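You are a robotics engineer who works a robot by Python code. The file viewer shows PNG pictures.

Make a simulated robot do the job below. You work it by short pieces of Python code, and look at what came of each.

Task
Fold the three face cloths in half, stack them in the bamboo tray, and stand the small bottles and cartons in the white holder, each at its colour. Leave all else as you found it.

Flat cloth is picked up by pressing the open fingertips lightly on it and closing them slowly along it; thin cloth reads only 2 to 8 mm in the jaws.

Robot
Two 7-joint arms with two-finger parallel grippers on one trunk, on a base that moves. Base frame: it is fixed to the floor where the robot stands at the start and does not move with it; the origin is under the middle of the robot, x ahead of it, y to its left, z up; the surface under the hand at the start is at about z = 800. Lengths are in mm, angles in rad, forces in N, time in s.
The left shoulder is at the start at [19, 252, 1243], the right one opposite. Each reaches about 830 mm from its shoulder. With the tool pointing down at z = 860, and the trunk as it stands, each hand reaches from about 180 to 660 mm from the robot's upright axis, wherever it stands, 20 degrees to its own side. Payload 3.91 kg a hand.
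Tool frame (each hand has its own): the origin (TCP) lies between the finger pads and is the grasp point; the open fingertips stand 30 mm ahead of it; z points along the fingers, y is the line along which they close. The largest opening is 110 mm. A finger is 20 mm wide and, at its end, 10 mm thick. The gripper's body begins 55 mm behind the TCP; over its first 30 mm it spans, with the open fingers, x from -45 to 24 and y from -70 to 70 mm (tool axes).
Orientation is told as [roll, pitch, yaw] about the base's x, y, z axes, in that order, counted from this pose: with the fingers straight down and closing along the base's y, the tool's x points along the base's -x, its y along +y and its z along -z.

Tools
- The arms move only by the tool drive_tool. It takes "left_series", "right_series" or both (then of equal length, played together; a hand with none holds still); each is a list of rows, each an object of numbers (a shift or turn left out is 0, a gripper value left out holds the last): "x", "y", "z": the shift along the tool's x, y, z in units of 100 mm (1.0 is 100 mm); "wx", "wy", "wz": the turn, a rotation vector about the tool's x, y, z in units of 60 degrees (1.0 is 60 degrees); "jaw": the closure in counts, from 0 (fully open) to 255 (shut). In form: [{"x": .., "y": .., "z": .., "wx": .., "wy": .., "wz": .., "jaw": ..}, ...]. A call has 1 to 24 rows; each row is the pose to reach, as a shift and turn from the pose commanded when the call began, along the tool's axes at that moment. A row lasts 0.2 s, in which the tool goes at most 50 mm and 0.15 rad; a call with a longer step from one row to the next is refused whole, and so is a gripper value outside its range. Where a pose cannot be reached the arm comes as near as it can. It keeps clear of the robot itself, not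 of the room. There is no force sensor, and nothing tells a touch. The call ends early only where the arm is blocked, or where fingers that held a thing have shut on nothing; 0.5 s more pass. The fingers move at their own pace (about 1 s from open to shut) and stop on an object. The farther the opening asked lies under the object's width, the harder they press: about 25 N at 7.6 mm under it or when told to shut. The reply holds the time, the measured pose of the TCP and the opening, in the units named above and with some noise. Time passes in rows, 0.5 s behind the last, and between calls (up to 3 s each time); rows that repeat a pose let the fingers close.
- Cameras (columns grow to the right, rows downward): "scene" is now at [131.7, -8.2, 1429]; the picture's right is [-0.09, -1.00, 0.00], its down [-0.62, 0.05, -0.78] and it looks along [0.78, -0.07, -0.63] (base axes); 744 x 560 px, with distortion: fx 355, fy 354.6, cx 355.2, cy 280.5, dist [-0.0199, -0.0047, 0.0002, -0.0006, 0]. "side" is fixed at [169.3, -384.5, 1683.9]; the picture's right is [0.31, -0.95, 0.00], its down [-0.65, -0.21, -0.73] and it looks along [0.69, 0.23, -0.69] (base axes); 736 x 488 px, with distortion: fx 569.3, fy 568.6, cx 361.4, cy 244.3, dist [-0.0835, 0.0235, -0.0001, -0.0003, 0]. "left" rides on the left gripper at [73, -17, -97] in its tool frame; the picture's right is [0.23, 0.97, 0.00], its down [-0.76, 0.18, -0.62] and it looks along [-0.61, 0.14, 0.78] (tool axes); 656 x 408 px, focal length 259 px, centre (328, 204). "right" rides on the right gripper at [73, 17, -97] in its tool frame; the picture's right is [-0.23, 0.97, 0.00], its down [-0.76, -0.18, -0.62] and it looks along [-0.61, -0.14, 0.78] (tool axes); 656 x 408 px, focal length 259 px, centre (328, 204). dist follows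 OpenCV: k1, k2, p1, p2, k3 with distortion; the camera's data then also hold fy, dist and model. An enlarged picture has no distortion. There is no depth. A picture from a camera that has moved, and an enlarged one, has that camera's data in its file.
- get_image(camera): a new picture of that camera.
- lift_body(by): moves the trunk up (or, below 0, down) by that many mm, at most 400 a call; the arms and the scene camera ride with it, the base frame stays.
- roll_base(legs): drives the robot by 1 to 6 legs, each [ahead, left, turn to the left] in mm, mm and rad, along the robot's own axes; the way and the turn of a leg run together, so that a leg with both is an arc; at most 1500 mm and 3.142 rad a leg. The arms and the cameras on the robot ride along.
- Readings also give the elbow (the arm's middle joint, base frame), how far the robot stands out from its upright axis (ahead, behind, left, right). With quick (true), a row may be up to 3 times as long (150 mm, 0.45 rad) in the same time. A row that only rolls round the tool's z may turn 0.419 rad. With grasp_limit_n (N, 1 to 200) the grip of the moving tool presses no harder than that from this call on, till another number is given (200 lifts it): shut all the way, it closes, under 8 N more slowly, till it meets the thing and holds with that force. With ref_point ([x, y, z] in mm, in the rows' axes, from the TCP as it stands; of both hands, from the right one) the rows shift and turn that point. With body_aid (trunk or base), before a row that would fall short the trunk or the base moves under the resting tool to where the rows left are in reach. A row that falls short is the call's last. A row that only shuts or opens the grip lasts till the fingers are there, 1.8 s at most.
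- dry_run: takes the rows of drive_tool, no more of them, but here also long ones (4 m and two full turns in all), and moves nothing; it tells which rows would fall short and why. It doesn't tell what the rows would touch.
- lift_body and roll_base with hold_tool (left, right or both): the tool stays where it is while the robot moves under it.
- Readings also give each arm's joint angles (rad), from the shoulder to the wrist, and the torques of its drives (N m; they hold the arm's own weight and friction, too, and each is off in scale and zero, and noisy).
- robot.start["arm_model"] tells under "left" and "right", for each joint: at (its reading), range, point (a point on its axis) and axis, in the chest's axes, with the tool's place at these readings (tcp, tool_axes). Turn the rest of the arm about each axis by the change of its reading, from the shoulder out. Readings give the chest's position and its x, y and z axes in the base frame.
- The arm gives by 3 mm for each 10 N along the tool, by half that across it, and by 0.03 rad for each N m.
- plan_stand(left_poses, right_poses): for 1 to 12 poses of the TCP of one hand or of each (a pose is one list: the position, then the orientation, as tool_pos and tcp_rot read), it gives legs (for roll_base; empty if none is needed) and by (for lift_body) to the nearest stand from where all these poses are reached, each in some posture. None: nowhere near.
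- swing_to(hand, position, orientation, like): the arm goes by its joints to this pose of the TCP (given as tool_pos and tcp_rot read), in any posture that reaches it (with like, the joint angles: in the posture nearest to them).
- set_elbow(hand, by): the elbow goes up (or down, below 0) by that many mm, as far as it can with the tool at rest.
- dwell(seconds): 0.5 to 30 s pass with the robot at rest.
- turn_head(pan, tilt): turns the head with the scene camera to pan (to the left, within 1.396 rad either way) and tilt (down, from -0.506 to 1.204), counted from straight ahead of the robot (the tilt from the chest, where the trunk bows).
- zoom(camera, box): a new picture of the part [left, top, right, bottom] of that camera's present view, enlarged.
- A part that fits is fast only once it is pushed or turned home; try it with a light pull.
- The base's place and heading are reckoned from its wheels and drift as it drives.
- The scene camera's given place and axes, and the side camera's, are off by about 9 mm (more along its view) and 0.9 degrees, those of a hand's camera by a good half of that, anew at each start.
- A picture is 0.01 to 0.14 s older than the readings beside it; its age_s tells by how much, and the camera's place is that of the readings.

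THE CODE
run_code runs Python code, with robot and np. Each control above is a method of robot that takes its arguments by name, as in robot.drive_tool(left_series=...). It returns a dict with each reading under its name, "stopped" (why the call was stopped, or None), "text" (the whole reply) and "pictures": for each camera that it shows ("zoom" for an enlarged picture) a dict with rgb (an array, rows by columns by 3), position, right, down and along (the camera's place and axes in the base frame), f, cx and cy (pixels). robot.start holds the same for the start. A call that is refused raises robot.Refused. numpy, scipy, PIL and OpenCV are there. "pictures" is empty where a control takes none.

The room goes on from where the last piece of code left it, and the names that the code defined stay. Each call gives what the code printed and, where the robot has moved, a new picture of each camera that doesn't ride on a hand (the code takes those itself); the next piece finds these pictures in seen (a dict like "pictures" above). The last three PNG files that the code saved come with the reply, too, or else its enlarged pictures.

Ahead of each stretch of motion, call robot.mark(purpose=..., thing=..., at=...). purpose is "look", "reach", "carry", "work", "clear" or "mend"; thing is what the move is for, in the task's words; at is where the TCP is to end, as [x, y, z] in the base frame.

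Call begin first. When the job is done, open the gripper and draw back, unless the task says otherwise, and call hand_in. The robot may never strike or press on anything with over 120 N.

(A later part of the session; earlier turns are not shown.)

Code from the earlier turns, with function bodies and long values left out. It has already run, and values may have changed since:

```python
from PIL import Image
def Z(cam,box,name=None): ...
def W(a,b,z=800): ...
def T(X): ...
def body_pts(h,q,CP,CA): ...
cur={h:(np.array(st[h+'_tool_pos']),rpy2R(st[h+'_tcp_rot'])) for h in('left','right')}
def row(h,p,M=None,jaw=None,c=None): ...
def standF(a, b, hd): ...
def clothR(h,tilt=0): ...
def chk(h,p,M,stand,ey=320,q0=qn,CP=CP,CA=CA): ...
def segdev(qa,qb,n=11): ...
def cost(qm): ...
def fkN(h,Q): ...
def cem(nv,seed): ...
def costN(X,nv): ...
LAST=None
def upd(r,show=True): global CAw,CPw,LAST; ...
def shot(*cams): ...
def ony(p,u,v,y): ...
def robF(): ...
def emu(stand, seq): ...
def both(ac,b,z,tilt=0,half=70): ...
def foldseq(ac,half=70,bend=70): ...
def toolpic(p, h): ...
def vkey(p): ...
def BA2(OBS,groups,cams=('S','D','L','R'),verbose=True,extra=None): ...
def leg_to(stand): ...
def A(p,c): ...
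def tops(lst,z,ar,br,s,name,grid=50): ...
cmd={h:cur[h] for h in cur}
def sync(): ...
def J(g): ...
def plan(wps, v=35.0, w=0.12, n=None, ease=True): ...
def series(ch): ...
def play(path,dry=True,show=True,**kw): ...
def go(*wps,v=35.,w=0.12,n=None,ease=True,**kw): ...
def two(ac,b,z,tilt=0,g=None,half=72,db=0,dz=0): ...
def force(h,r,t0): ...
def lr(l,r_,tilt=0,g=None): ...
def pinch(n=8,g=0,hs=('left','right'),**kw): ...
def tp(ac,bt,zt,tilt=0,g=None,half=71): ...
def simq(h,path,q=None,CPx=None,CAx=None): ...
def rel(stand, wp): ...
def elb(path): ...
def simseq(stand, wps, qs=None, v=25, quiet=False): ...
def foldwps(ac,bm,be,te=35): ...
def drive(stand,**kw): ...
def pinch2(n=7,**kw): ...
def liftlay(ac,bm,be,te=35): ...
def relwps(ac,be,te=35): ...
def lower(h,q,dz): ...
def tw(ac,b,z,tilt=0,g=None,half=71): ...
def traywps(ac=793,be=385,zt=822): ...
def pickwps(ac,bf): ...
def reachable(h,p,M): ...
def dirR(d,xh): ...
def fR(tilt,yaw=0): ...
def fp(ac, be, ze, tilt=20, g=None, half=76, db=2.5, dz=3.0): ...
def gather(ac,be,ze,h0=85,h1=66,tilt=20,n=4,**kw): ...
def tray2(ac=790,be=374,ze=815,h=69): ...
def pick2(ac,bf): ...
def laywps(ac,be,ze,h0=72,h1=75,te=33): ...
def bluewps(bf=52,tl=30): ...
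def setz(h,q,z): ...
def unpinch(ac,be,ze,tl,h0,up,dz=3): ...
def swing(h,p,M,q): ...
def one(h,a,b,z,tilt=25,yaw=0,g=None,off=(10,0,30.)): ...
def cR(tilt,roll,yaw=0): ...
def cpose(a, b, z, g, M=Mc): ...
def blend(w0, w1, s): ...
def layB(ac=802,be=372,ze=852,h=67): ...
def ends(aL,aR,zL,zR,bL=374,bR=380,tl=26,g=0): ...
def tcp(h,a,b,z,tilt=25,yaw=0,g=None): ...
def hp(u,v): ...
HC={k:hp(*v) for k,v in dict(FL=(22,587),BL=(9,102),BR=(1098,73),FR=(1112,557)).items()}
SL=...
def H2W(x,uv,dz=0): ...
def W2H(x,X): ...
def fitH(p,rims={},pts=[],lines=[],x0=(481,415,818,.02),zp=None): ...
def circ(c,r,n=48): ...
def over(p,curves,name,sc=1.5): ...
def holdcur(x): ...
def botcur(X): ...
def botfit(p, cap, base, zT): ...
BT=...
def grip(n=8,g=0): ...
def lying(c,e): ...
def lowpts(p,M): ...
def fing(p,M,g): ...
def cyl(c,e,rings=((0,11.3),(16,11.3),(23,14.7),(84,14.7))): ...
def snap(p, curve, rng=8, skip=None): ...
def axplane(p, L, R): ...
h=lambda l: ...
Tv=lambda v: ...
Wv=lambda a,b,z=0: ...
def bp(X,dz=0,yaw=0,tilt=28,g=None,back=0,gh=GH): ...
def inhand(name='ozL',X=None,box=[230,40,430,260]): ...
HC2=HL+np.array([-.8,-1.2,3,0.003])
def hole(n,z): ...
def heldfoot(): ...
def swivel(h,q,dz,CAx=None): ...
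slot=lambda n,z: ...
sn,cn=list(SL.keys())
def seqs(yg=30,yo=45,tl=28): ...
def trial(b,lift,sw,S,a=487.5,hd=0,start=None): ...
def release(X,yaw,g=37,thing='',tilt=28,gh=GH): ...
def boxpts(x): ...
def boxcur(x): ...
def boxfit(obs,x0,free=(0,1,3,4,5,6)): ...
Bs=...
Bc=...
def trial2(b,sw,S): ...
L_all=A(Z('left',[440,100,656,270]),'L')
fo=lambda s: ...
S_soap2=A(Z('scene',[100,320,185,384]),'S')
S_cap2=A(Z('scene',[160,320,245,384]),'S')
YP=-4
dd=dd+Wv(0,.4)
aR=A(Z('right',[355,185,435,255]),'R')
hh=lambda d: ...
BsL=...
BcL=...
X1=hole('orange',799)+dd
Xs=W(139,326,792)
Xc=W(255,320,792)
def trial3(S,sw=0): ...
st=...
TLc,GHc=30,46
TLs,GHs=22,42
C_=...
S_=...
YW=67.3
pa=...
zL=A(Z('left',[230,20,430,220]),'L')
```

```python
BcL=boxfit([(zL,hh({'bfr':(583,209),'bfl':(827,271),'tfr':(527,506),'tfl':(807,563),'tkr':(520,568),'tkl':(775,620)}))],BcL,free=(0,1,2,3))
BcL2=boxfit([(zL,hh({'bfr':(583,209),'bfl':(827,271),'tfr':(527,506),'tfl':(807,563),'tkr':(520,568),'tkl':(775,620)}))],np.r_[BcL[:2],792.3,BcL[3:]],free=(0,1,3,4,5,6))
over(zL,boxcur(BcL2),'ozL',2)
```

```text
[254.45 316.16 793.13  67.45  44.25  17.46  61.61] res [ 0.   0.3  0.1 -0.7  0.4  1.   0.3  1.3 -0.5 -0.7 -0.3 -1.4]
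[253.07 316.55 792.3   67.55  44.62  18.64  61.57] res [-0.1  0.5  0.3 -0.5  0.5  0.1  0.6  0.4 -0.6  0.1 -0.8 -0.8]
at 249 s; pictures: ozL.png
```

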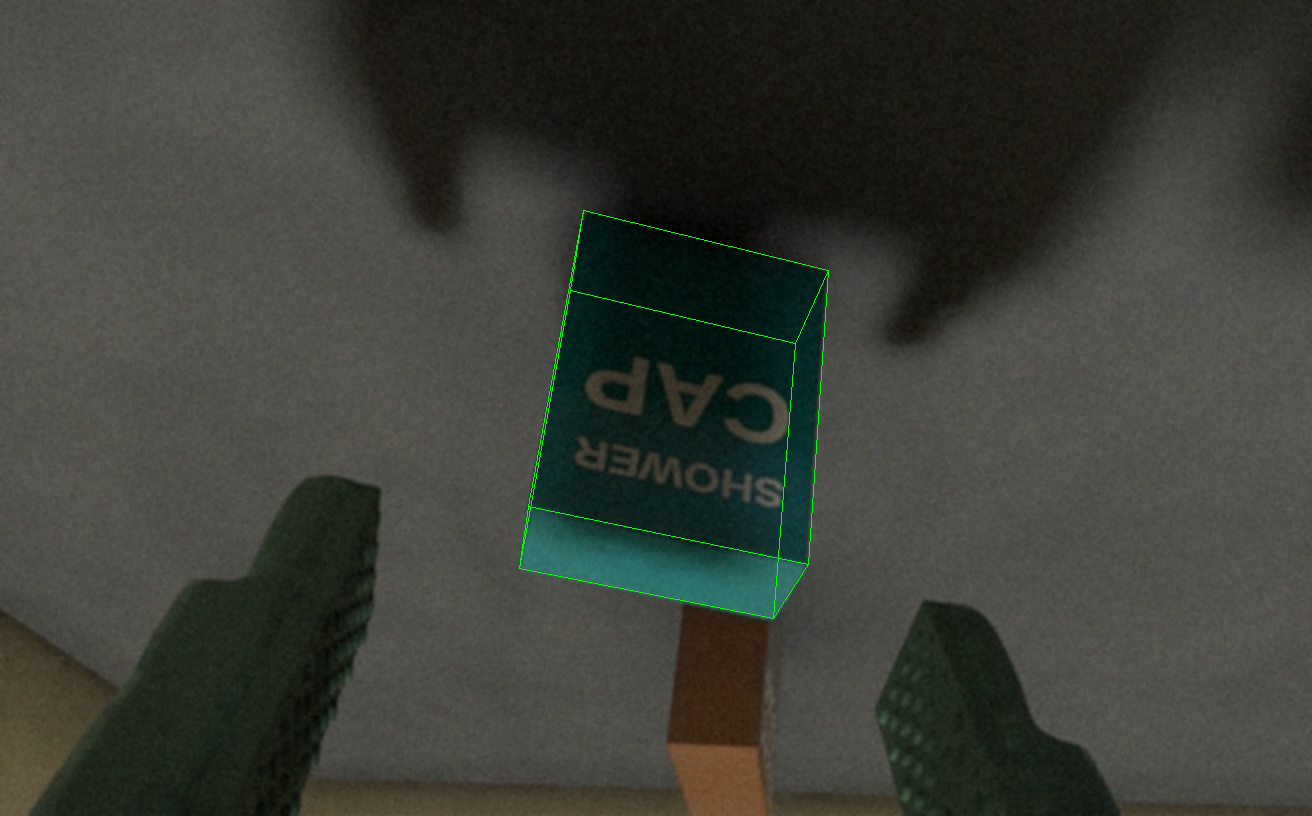

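```python
Xc=W(254.2,316.3,792.8);YW=67.5
r=go(bp(Xc,0,YW,TLc,g=68,back=22,gh=GHc),bp(Xc,0,YW,TLc,g=58,gh=GHc),v=20)
z0=A(Z('left',[220,40,440,260]),'L');over(z0,boxcur(BcL),'ozL0',2)
print(T(cur['left'][0])-T(cmd['left'][0]))
r=grip(5)
zL=A(Z('left',[220,40,440,260]),'L');over(zL,boxcur(BcL),'ozL',2)
```

```text
t 250.4 stopped None {}
  left [263.01 312.07 856.  ] gap 60.2 elb [275.34 -16.43 956.1 ] q [0.64, -0.1, -0.23, 1.43, -0.51, -1.77, 1.3]
  right [715.86 171.8  924.9 ] gap 80.3 elb [ 903.87 -153.49  953.1 ] q [0.19, 0.52, -0.14, 2.28, 0.73, -1.55, -0.2]
[ 0.47  0.19 -0.82]
t 251.7 stopped None {}
  left [262.92 312.02 856.4 ] gap 43.7 elb [275.34 -16.43 956.1 ] q [0.64, -0.1, -0.23, 1.43, -0.51, -1.77, 1.29]
  right [715.86 171.8  924.8 ] gap 80.3 elb [ 903.87 -153.49  953.1 ] q [0.19, 0.52, -0.14, 2.28, 0.73, -1.55, -0.2]
at 252 s; pictures: scene, side, ozL0.png, ozL.png
```

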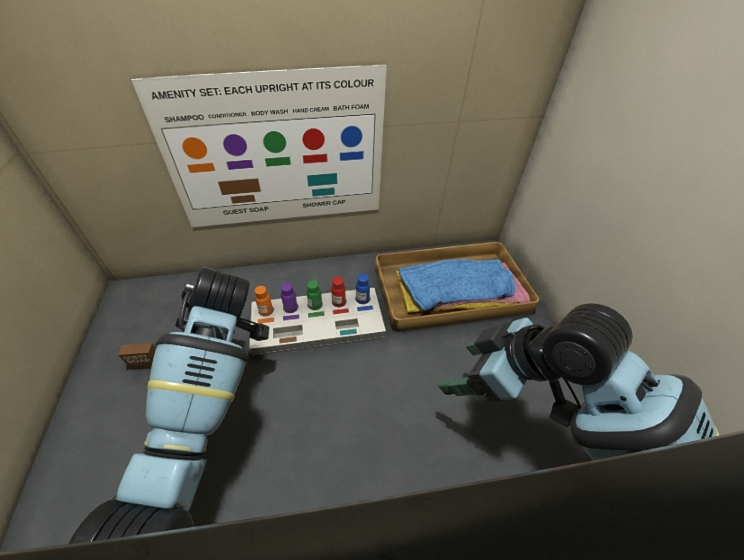

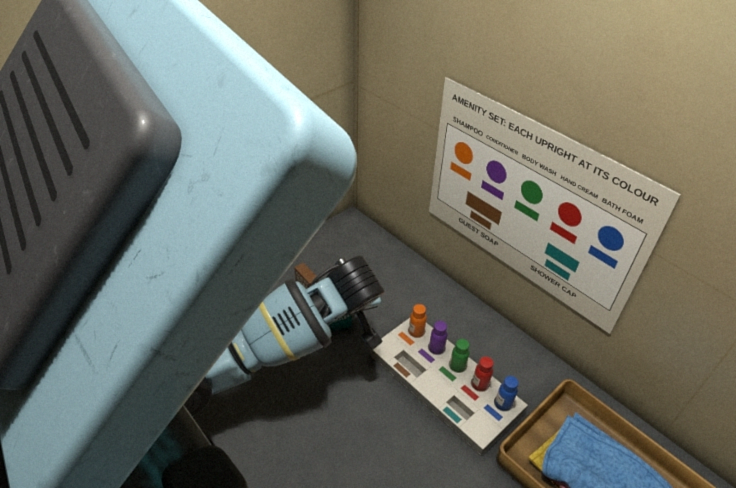

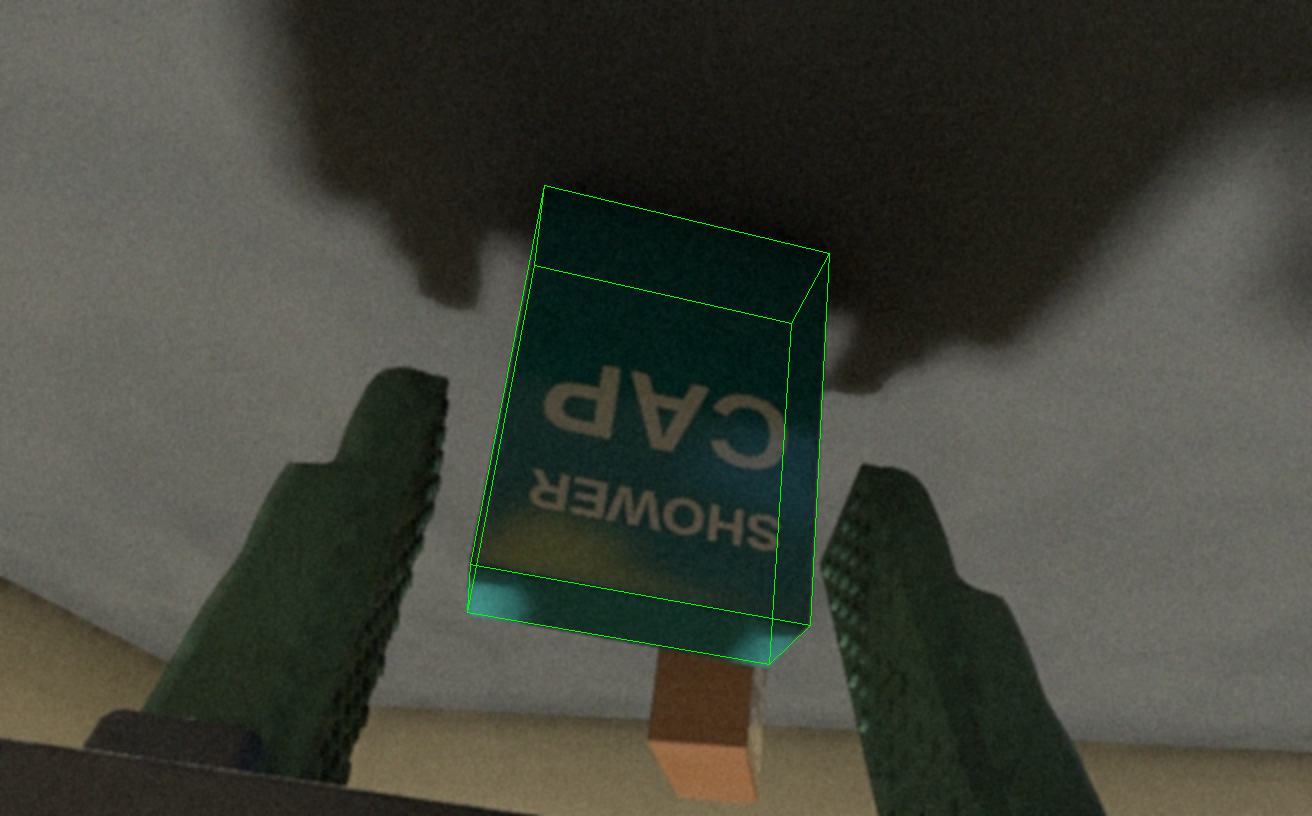

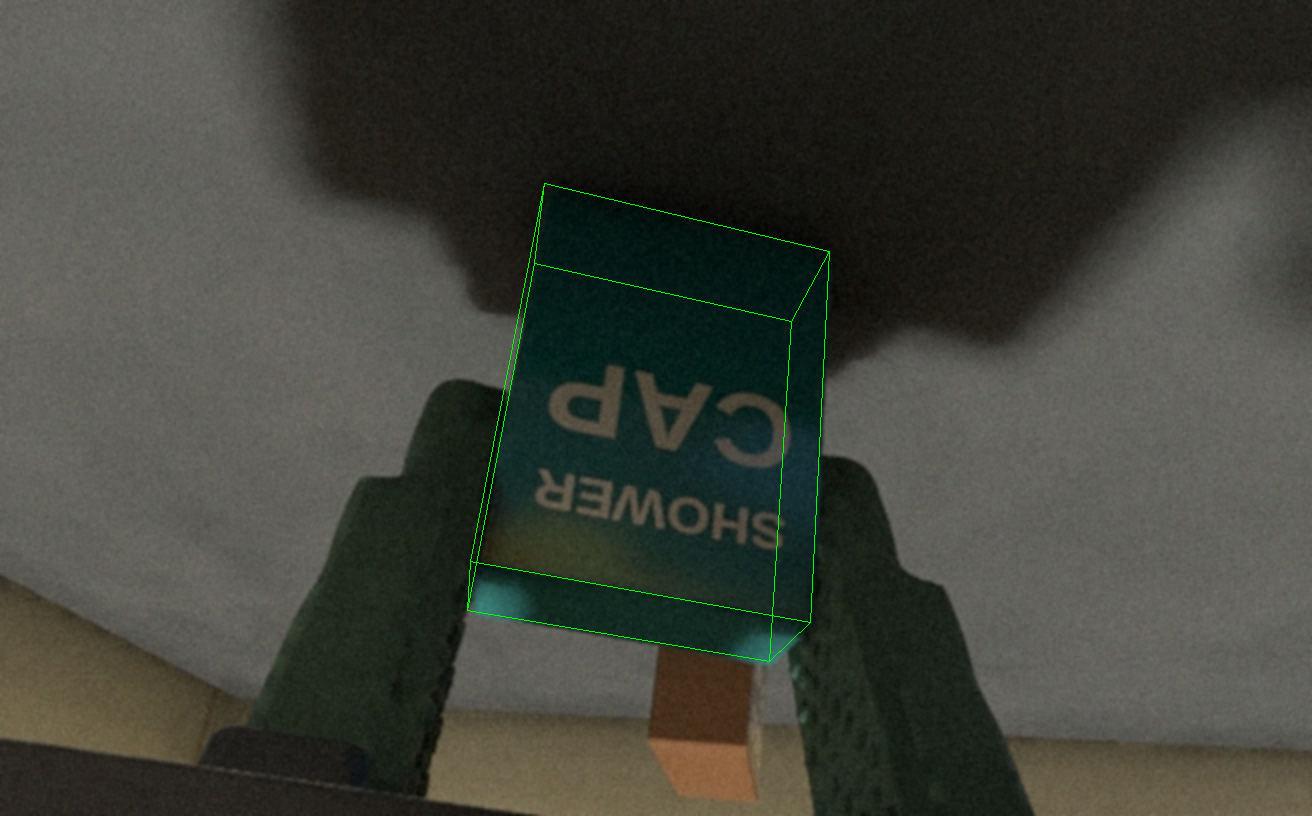

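```python
def boxrel(B):
    p,M=cur['left'][:2];return [[M.T@(x-p) for x in c] for c in boxcur(B)],M.T@(W(*B[:3])-p)
def boxnow(rel):
    p,M=cur['left'][:2];return [[p+M@x for x in c] for c in rel[0]]
relc=boxrel(BcL+np.array([-.3,-.7,0,0,0,0,0]))
YP=1.8
Xh=slot(cn,827)+Wv(-.5,-.6)
robot.mark(purpose='carry',thing='shower cap carton',at=bp(slot(cn,799),0,YP,TLc,gh=GHc)['left'][0].tolist())
B_=lambda X,yw,dz=0,**k:bp(X,dz,yw,TLc,gh=GHc,**{'g':0,**k})
pa=plan([B_(Xc,YW,28),B_(W(330,320,842),44),B_(W(470,338,845),12),B_(Xh+Wv(-10,-2,9),YP+1),B_(Xh,YP)],v=30,w=.13);elb(pa)
r=play(pa)
zL=A(Z('left',[220,20,460,260]),'L');over(zL,boxnow(relc)+holdcur(HC2),'ozL',2)
aR=A(Z('right',[335,170,405,230]),'R');Image.fromarray(aR['rgb']).resize((1312,816),Image.BICUBIC).save('zR.png')
zD=Z('side',[420,370,500,430],'zD')
print(T(cur['left'][0]+cur['left'][1]@relc[1]),T(slot(cn,819)))
```

```text
left elbow a 275.0 351.0 zmin 957.0 end [351.  11. 997.] [0.79, -0.3, -0.63, 1.22, -0.21, -1.46, 0.71] err 0.0
t 255.1 stopped None {}
  left [543.05 338.68 891.1 ] gap 43.6 elb [ 332.69   26.29 1001.9 ] q [0.85, -0.23, -0.74, 1.22, -0.09, -1.48, 0.8]
  right [716.   171.76 924.7 ] gap 80.3 elb [ 903.87 -153.49  953.1 ] q [0.19, 0.52, -0.14, 2.28, 0.73, -1.55, -0.2]
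[543.08 348.23 827.85] [542.91 350.21 819.  ]
at 255 s; pictures: scene, side, ozL.png, zR.png, zD.png
```

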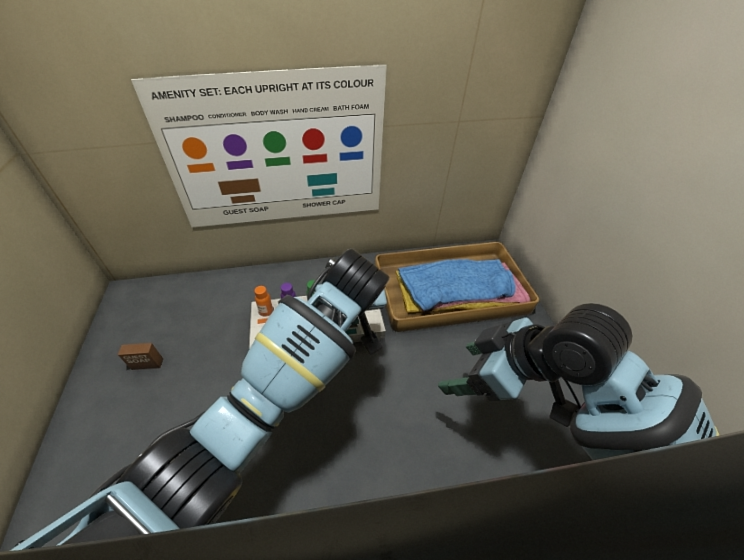

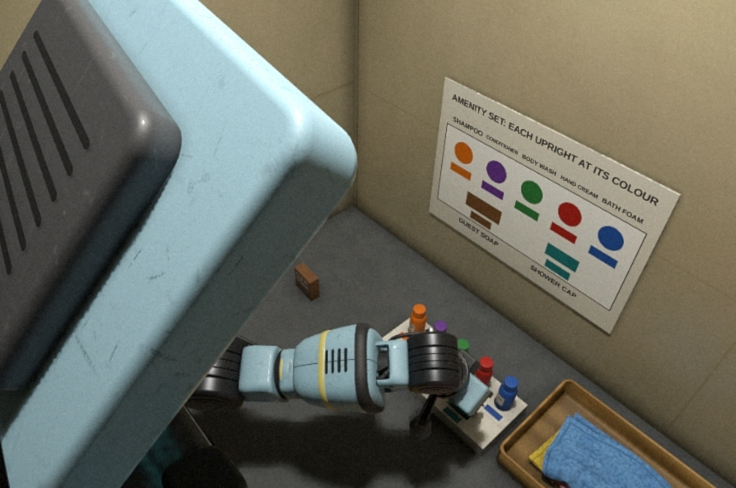

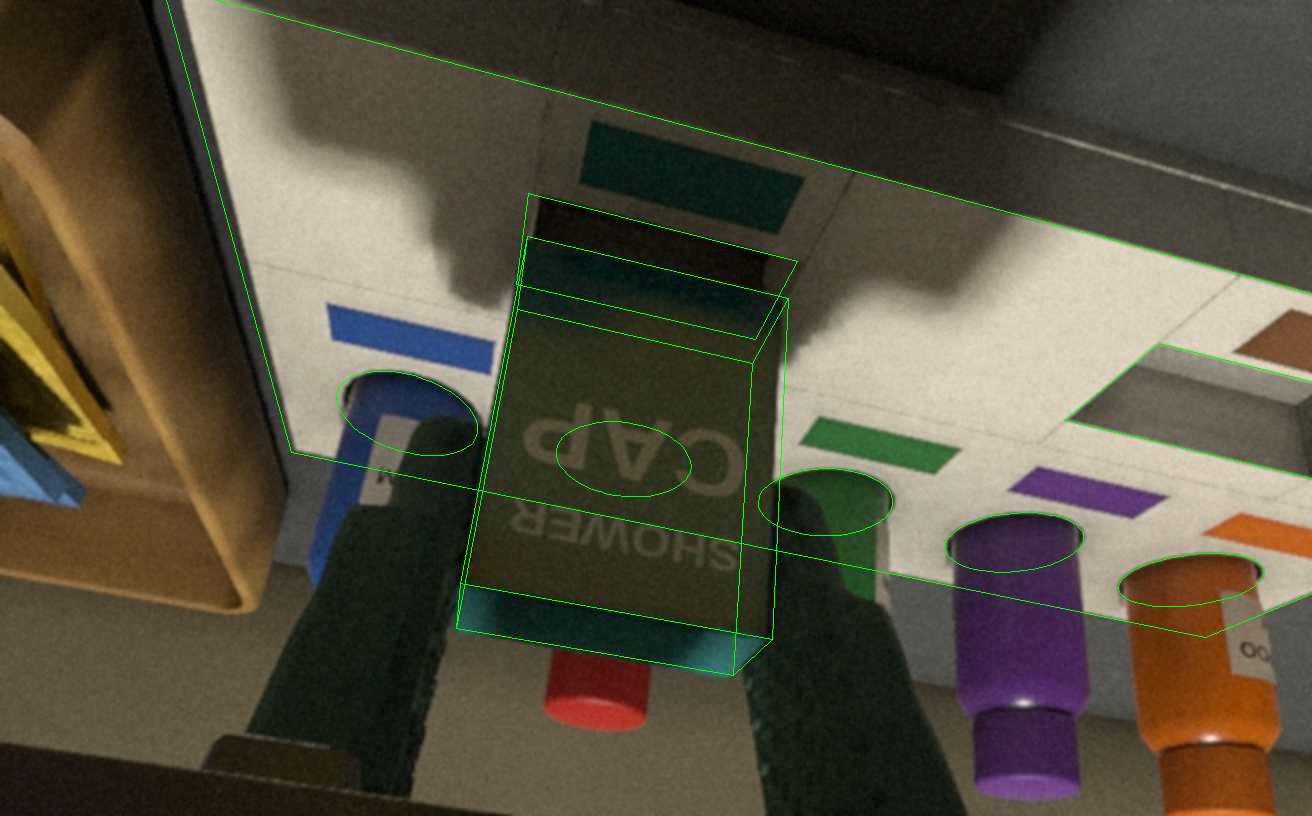

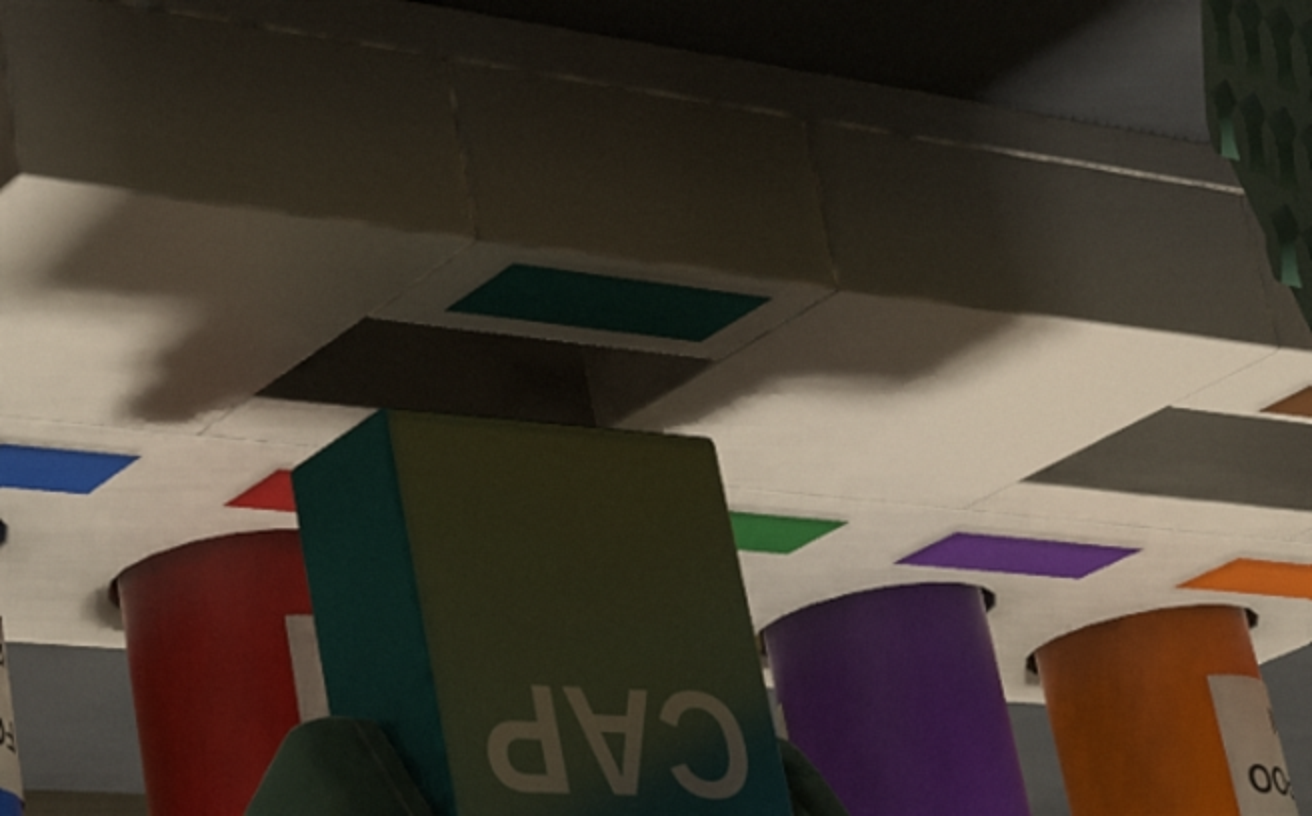

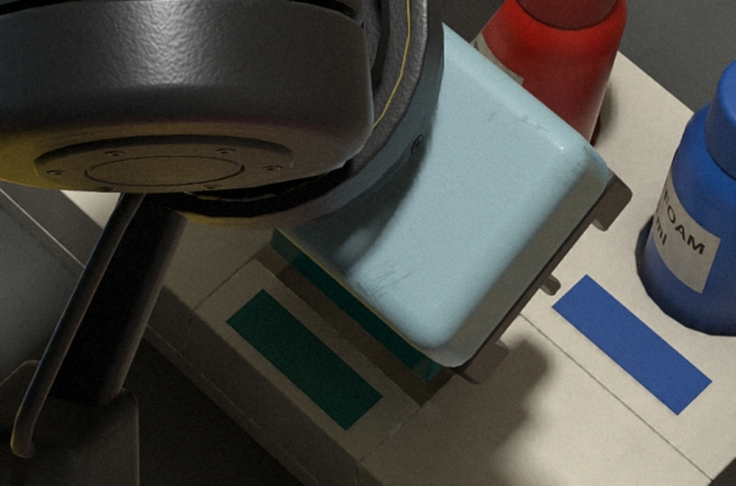

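```python
print(SL)
sc=np.array(SL[cn]);u0,u1,v0,v1=sc[:,0].min(),sc[:,0].max(),sc[:,1].min(),sc[:,1].max()
ss=np.array(SL[sn])
HR3=fitH(aR,pts=[(np.array([u1,v0]),(368/2,317/2)),(np.array([u1,v1]),(256/2,396/2)),(np.array([u0,v0]),(713/2,360/2)),(np.array(HC['FR']),(19/2,173/2)),(np.array([ss[:,0].max(),ss[:,1].min()]),(1171/2,405/2)),(np.array([ss[:,0].max(),ss[:,1].max()]),(1020/2,482/2))],x0=(478,417,823,.02))
BR=boxfit([(aR,hh({'bfr':(388,408),'bkr':(293,470),'bfl':(713,437)}))],[540,354,832,2,43.8,17.4,61],free=(0,1,2,3))
print(T(H2W(HR3,sc.mean(0))))
bn=boxnow(relc);e=T(bn[0][1])-T(bn[0][0]);print(np.degrees(np.arctan2(e[1],e[0])),e,T(bn[2][1])-T(bn[2][0]))
over(aR,holdcur(HR3)+boxcur(BR),'ozR',2)
```

```text
{'soap': array([[-90.09, -50.16],
       [-30.82, -49.96],
       [-31.23, -75.21],
       [-90.01, -75.42]]), 'cap': array([[ 37.15, -52.24],
       [ 83.92, -51.96],
       [ 83.86, -73.22],
       [ 37.1 , -73.25]])}
H [479.71 415.29 823.75] 1.03 res [-0.   0.1 -0.3  0.4  0.6  0.3 -0.1 -0.5  0.1 -0.2 -0.3 -0.1]
[537.94 357.11 831.08   1.79  43.8   17.4   61.  ] res [-1.3 -0.3  1.  -1.1  0.3  1.4]
[541.33 353.72 823.75]
1.6469335313577345 [44.23  1.27  0.35] [-0.48 -0.14 61.61]
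at 255 s; pictures: ozR.png
```

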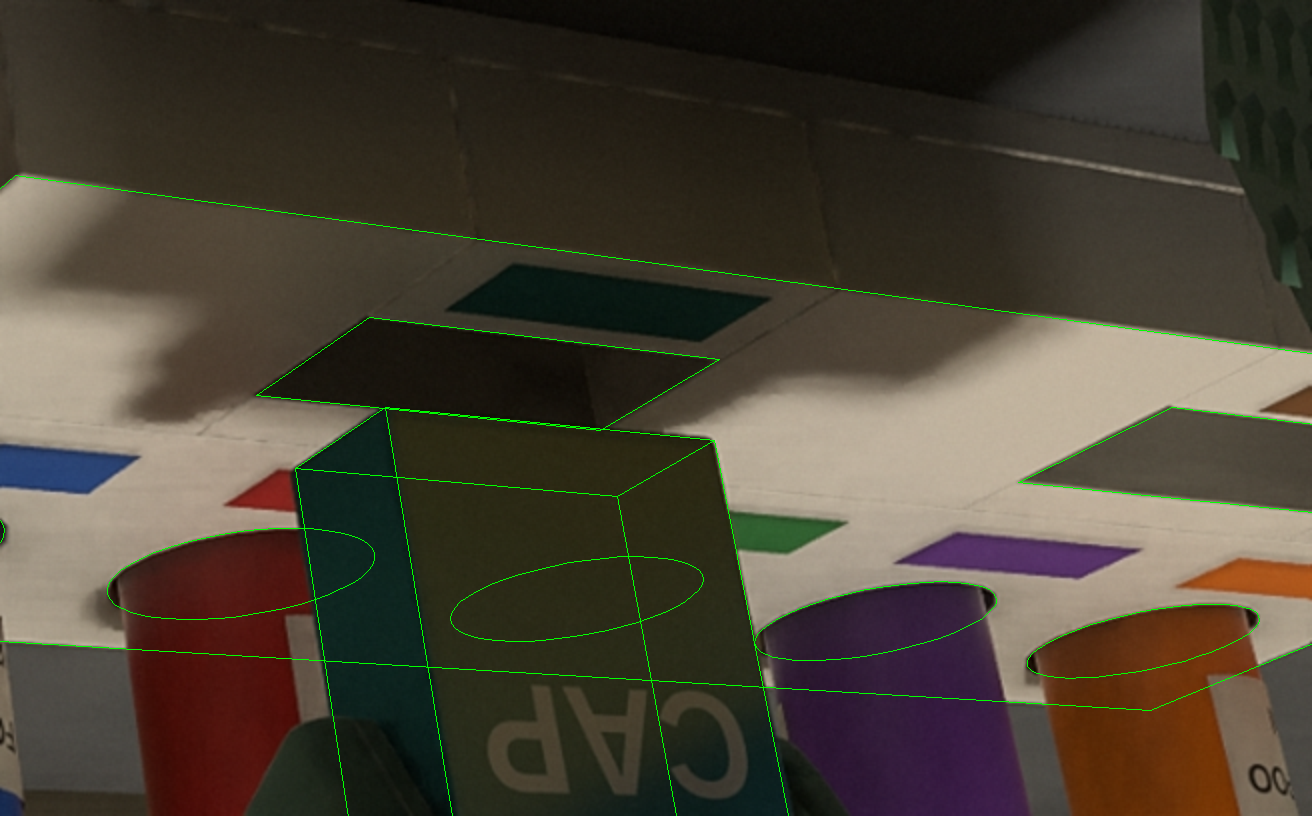

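```python
dd=Wv(-.5-.8,-.6+1.6);YP=1.6
r=go(B_(slot(cn,823)+dd,YP),B_(slot(cn,814)+dd,YP),v=4.5)
print('dz',T(cur['left'][0])-T(cmd['left'][0]))
zL=A(Z('left',[220,20,460,260]),'L');over(zL,boxnow(relc)+holdcur(HC2),'ozL',2)
aR=A(Z('right',[335,170,405,230]),'R');Image.fromarray(aR['rgb']).save('zR.png')
```

```text
t 256.2 stopped None {}
  left [541.9  340.44 878.4 ] gap 43.6 elb [ 330.87   25.45 1000.1 ] q [0.84, -0.23, -0.74, 1.19, -0.09, -1.44, 0.8]
  right [715.77 171.75 924.8 ] gap 80.3 elb [ 903.87 -153.49  953.1 ] q [0.19, 0.52, -0.14, 2.28, 0.73, -1.55, -0.2]
dz [ 0.9  -0.17  0.38]
at 256 s; pictures: scene, side, ozL.png, zR.png
```

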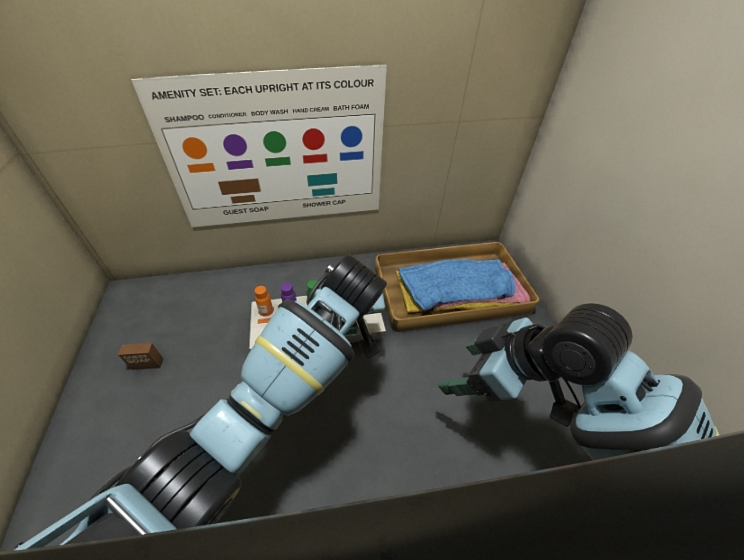

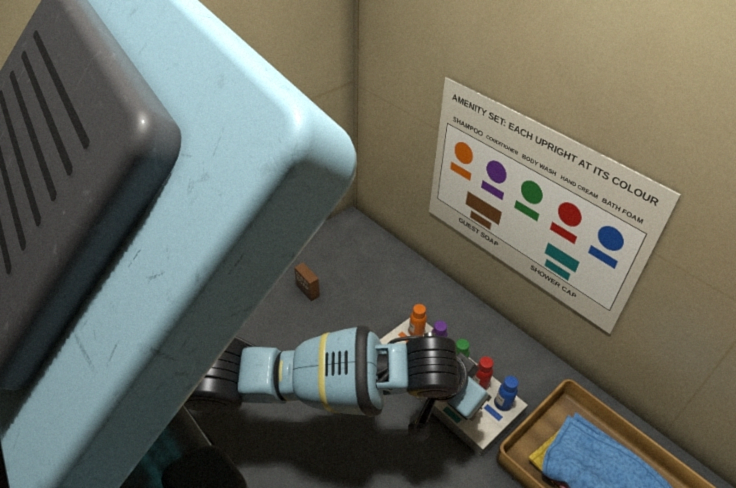

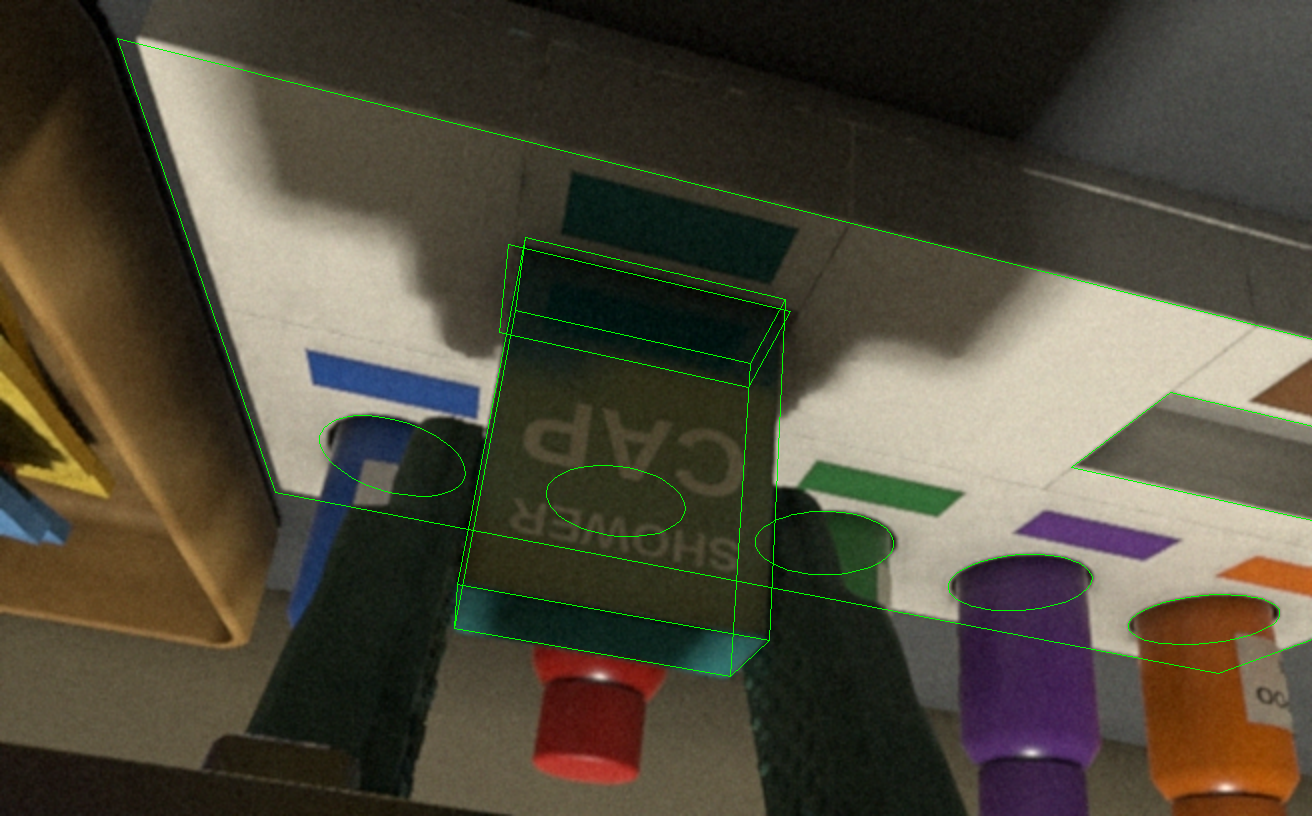

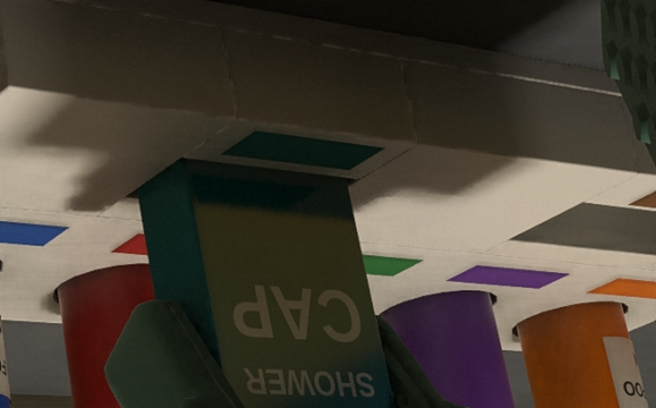

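```python
r=go(B_(slot(cn,797.8)+dd,YP),v=6)
print('dz',T(cur['left'][0])-T(cmd['left'][0]),T(cur['left'][0]+cur['left'][1]@relc[1]))
zL=A(Z('left',[220,20,460,260]),'L');over(zL,boxnow(relc)+holdcur(HC2),'ozL',2)
aR=A(Z('right',[335,170,405,230]),'R');Image.fromarray(aR['rgb']).save('zR.png')
```

```text
t 257.4 stopped None {}
  left [541.74 340.12 862.1 ] gap 43.6 elb [331.56  22.49 996.9 ] q [0.83, -0.23, -0.75, 1.15, -0.1, -1.39, 0.81]
  right [715.86 171.8  924.8 ] gap 80.3 elb [ 903.87 -153.49  953.1 ] q [0.19, 0.52, -0.14, 2.28, 0.73, -1.55, -0.2]
dz [ 0.75 -0.5   0.28] [541.85 349.67 798.85]
at 257 s; pictures: scene, side, ozL.png, zR.png
```

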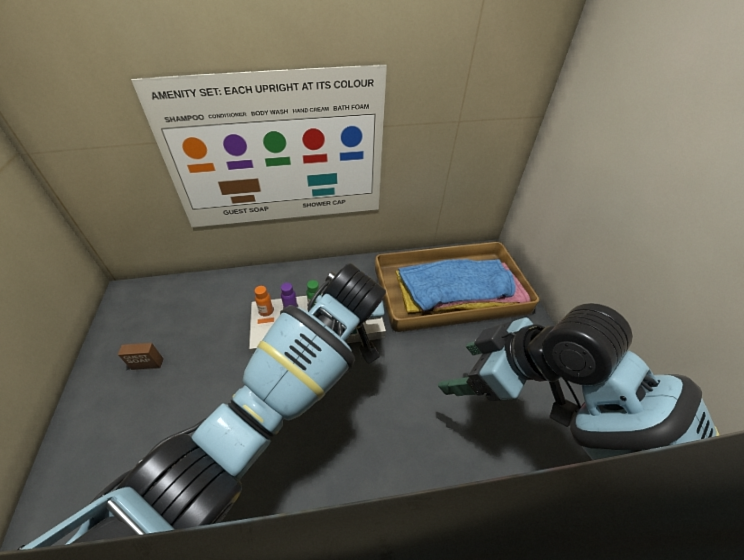

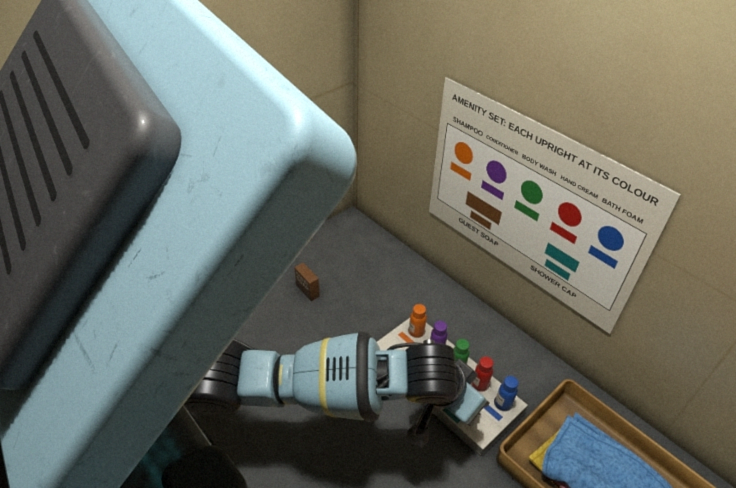

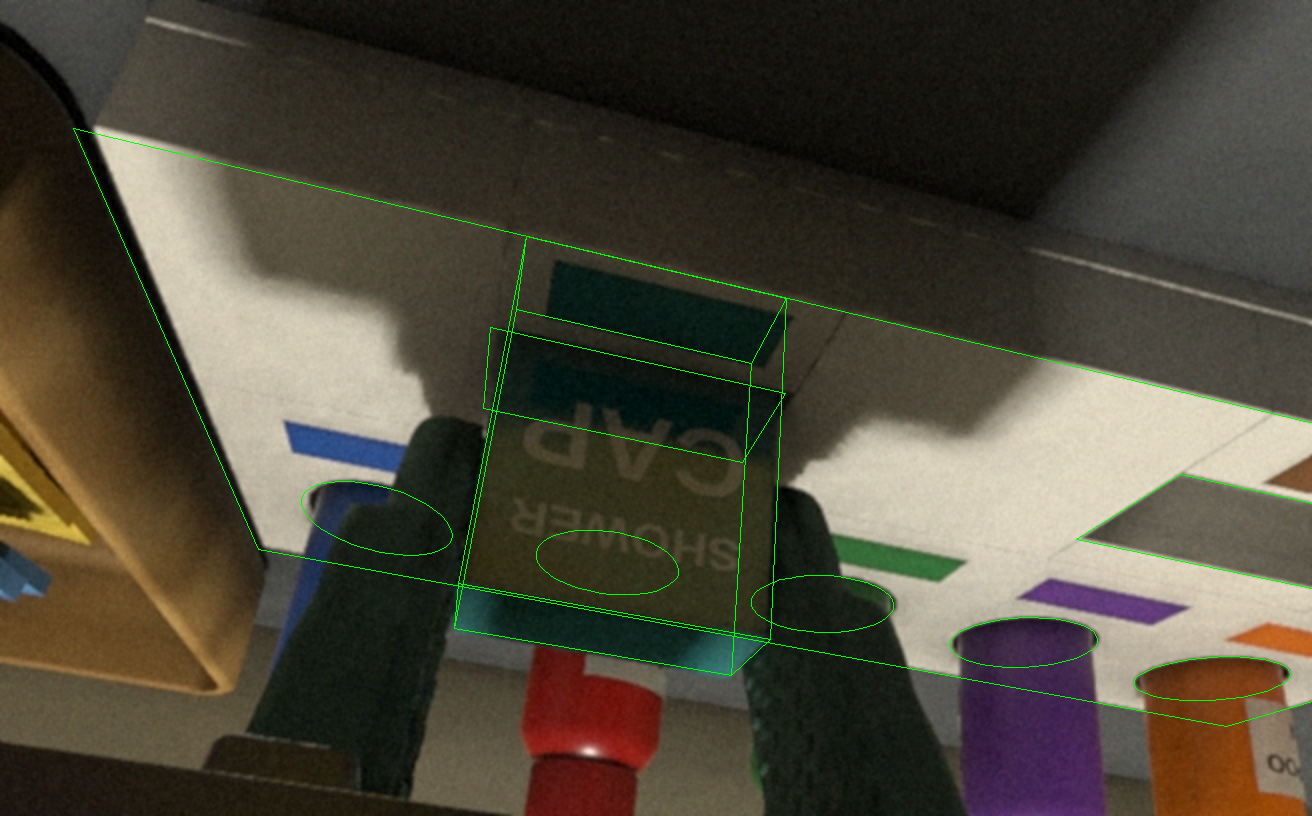

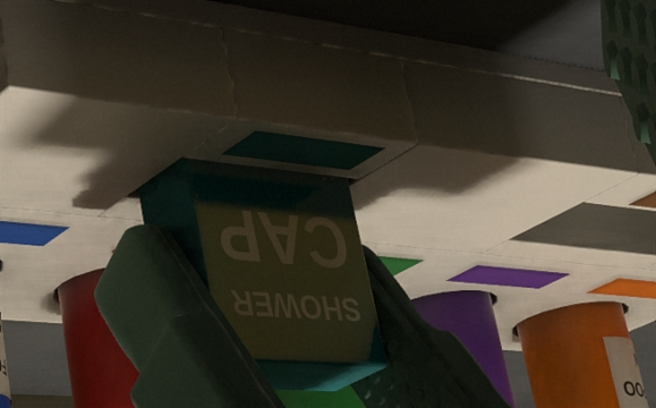

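```python
Xcs=slot(cn,797.8)+dd
robot.mark(purpose='clear',thing='shower cap carton',at=B_(Xcs,YP,back=55)['left'][0].tolist())
play([B_(Xcs,YP,-.6,g=58)],dry=False)
for TLs in(15,22,28):
  S_=[('r',[B_(Xcs,YP,4,g=58,back=50)]),('s',[bp(Xs,0,-2,TLs,back=52,gh=42),bp(Xs,0,-2,TLs,gh=42)]),('ss',[bp(slot(sn,835),0,2,TLs,gh=42),bp(slot(sn,799),0,2,TLs,gh=42),bp(slot(sn,799),0,2,TLs,gh=42,back=55)])]
  trial3(S_)
aR=A(Z('right',[335,170,405,230]),'R');Image.fromarray(aR['rgb']).save('zR.png')
```

```text
t 258.0 stopped None {}
  left [541.93 339.99 862.1 ] gap 57.6 elb [331.56  22.49 996.9 ] q [0.83, -0.23, -0.75, 1.15, -0.1, -1.39, 0.81]
  right [715.86 171.8  924.8 ] gap 80.3 elb [ 903.87 -153.49  953.1 ] q [0.19, 0.52, -0.14, 2.28, 0.73, -1.55, -0.2]
r a327 z991 q2 -0.22 q4 1.3 q6 -1.58|s a83 z957 q2 -0.13 q4 1.5 q6 -1.77|ss a113 z976 q2 -0.04 q4 1.3 q6 -1.80|
r a327 z991 q2 -0.22 q4 1.3 q6 -1.58|s a69 z950 q2 -0.13 q4 1.5 q6 -1.72|ss a102 z966 q2 -0.01 q4 1.4 q6 -1.73|
r a327 z991 q2 -0.22 q4 1.3 q6 -1.58|s a56 z945 q2 -0.12 q4 1.5 q6 -1.69|ss a92 z959 q2 0.01 q4 1.5 q6 -1.66|
at 258 s; pictures: scene, side, zR.png
```

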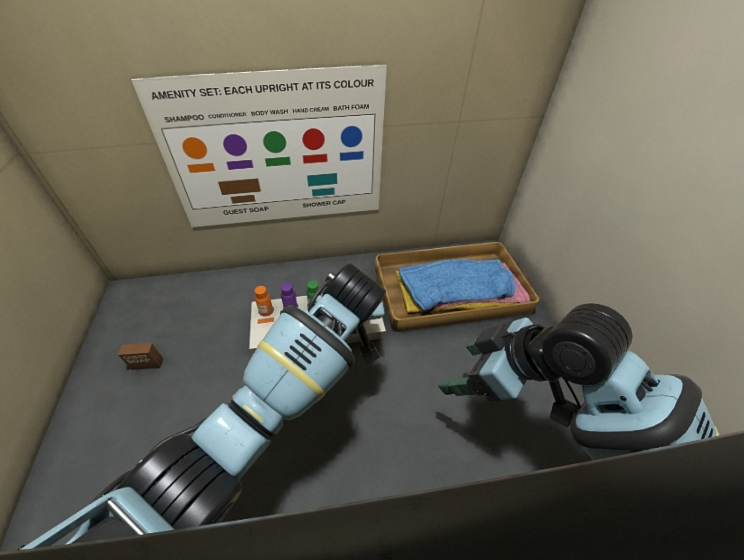

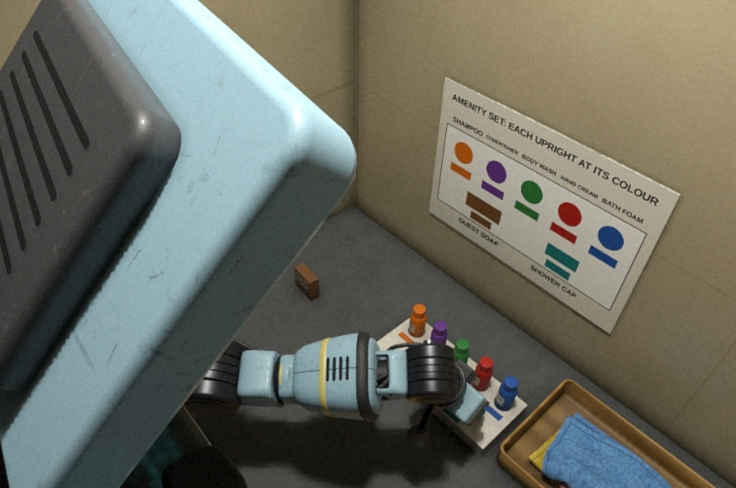

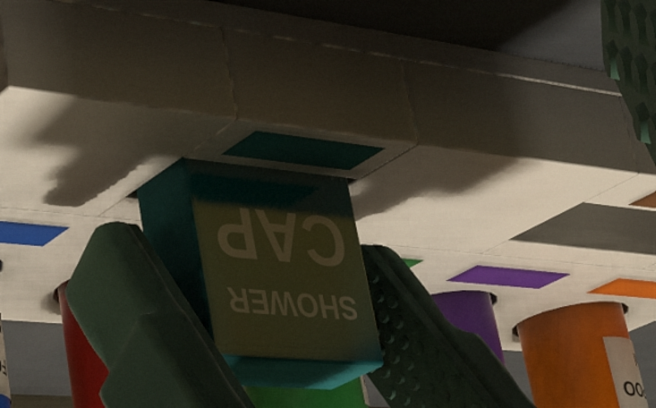

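```python
TLs=20
robot.mark(purpose='reach',thing='guest soap carton',at=bp(Xs,0,-2,TLs,gh=GHs)['left'][0].tolist())
pa=plan([B_(Xcs,YP,3,g=58,back=25),B_(Xcs,YP,8,g=58,back=48),{'left':(W(420,305,920),fR(26,0),70)},{'left':(W(250,300,910),fR(TLs+1,-2),80)}],v=38);elb(pa)
r=play(pa)
S_=[('s',[bp(Xs,0,-2,TLs,back=50,gh=42),bp(Xs,0,-2,TLs,gh=42)]),('ss',[bp(slot(sn,835),0,2,TLs,gh=42),bp(slot(sn,799),0,2,TLs,gh=42),bp(slot(sn,799),0,2,TLs,gh=42,back=55)])]
for sw in(0,-8,-12,-16):trial3(S_,sw)
zL=A(Z('left',[380,30,600,230]),'L');over(zL,boxcur(BsL),'ozL',2)
```

```text
left elbow a 135.0 329.0 zmin 961.0 end [135. -28. 966.] [0.62, 0.34, -0.35, 1.81, 0.36, -1.72, 0.38] err 0.0
t 260.8 stopped None {}
  left [250.37 300.22 909.6 ] gap 80.6 elb [135.81 -27.82 965.1 ] q [0.62, 0.34, -0.35, 1.8, 0.36, -1.73, 0.37]
  right [716.   171.76 924.7 ] gap 80.3 elb [ 903.87 -153.49  953.1 ] q [0.19, 0.52, -0.14, 2.28, 0.73, -1.55, -0.2]
s a79 z968 q2 0.41 q4 1.6 q6 -1.71|ss a110 z967 q2 -0.03 q4 1.4 q6 -1.75|
s a98 z959 q2 0.34 q4 1.6 q6 -1.74|ss a127 z960 q2 -0.08 q4 1.4 q6 -1.76|
s a108 z955 q2 0.30 q4 1.6 q6 -1.75|ss a137 z957 q2 -0.10 q4 1.4 q6 -1.76|
s a122 z951 q2 0.26 q4 1.6 q6 -1.77|ss a149 z953 q2 -0.13 q4 1.4 q6 -1.76|
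at 261 s; pictures: scene, side, ozL.png
```

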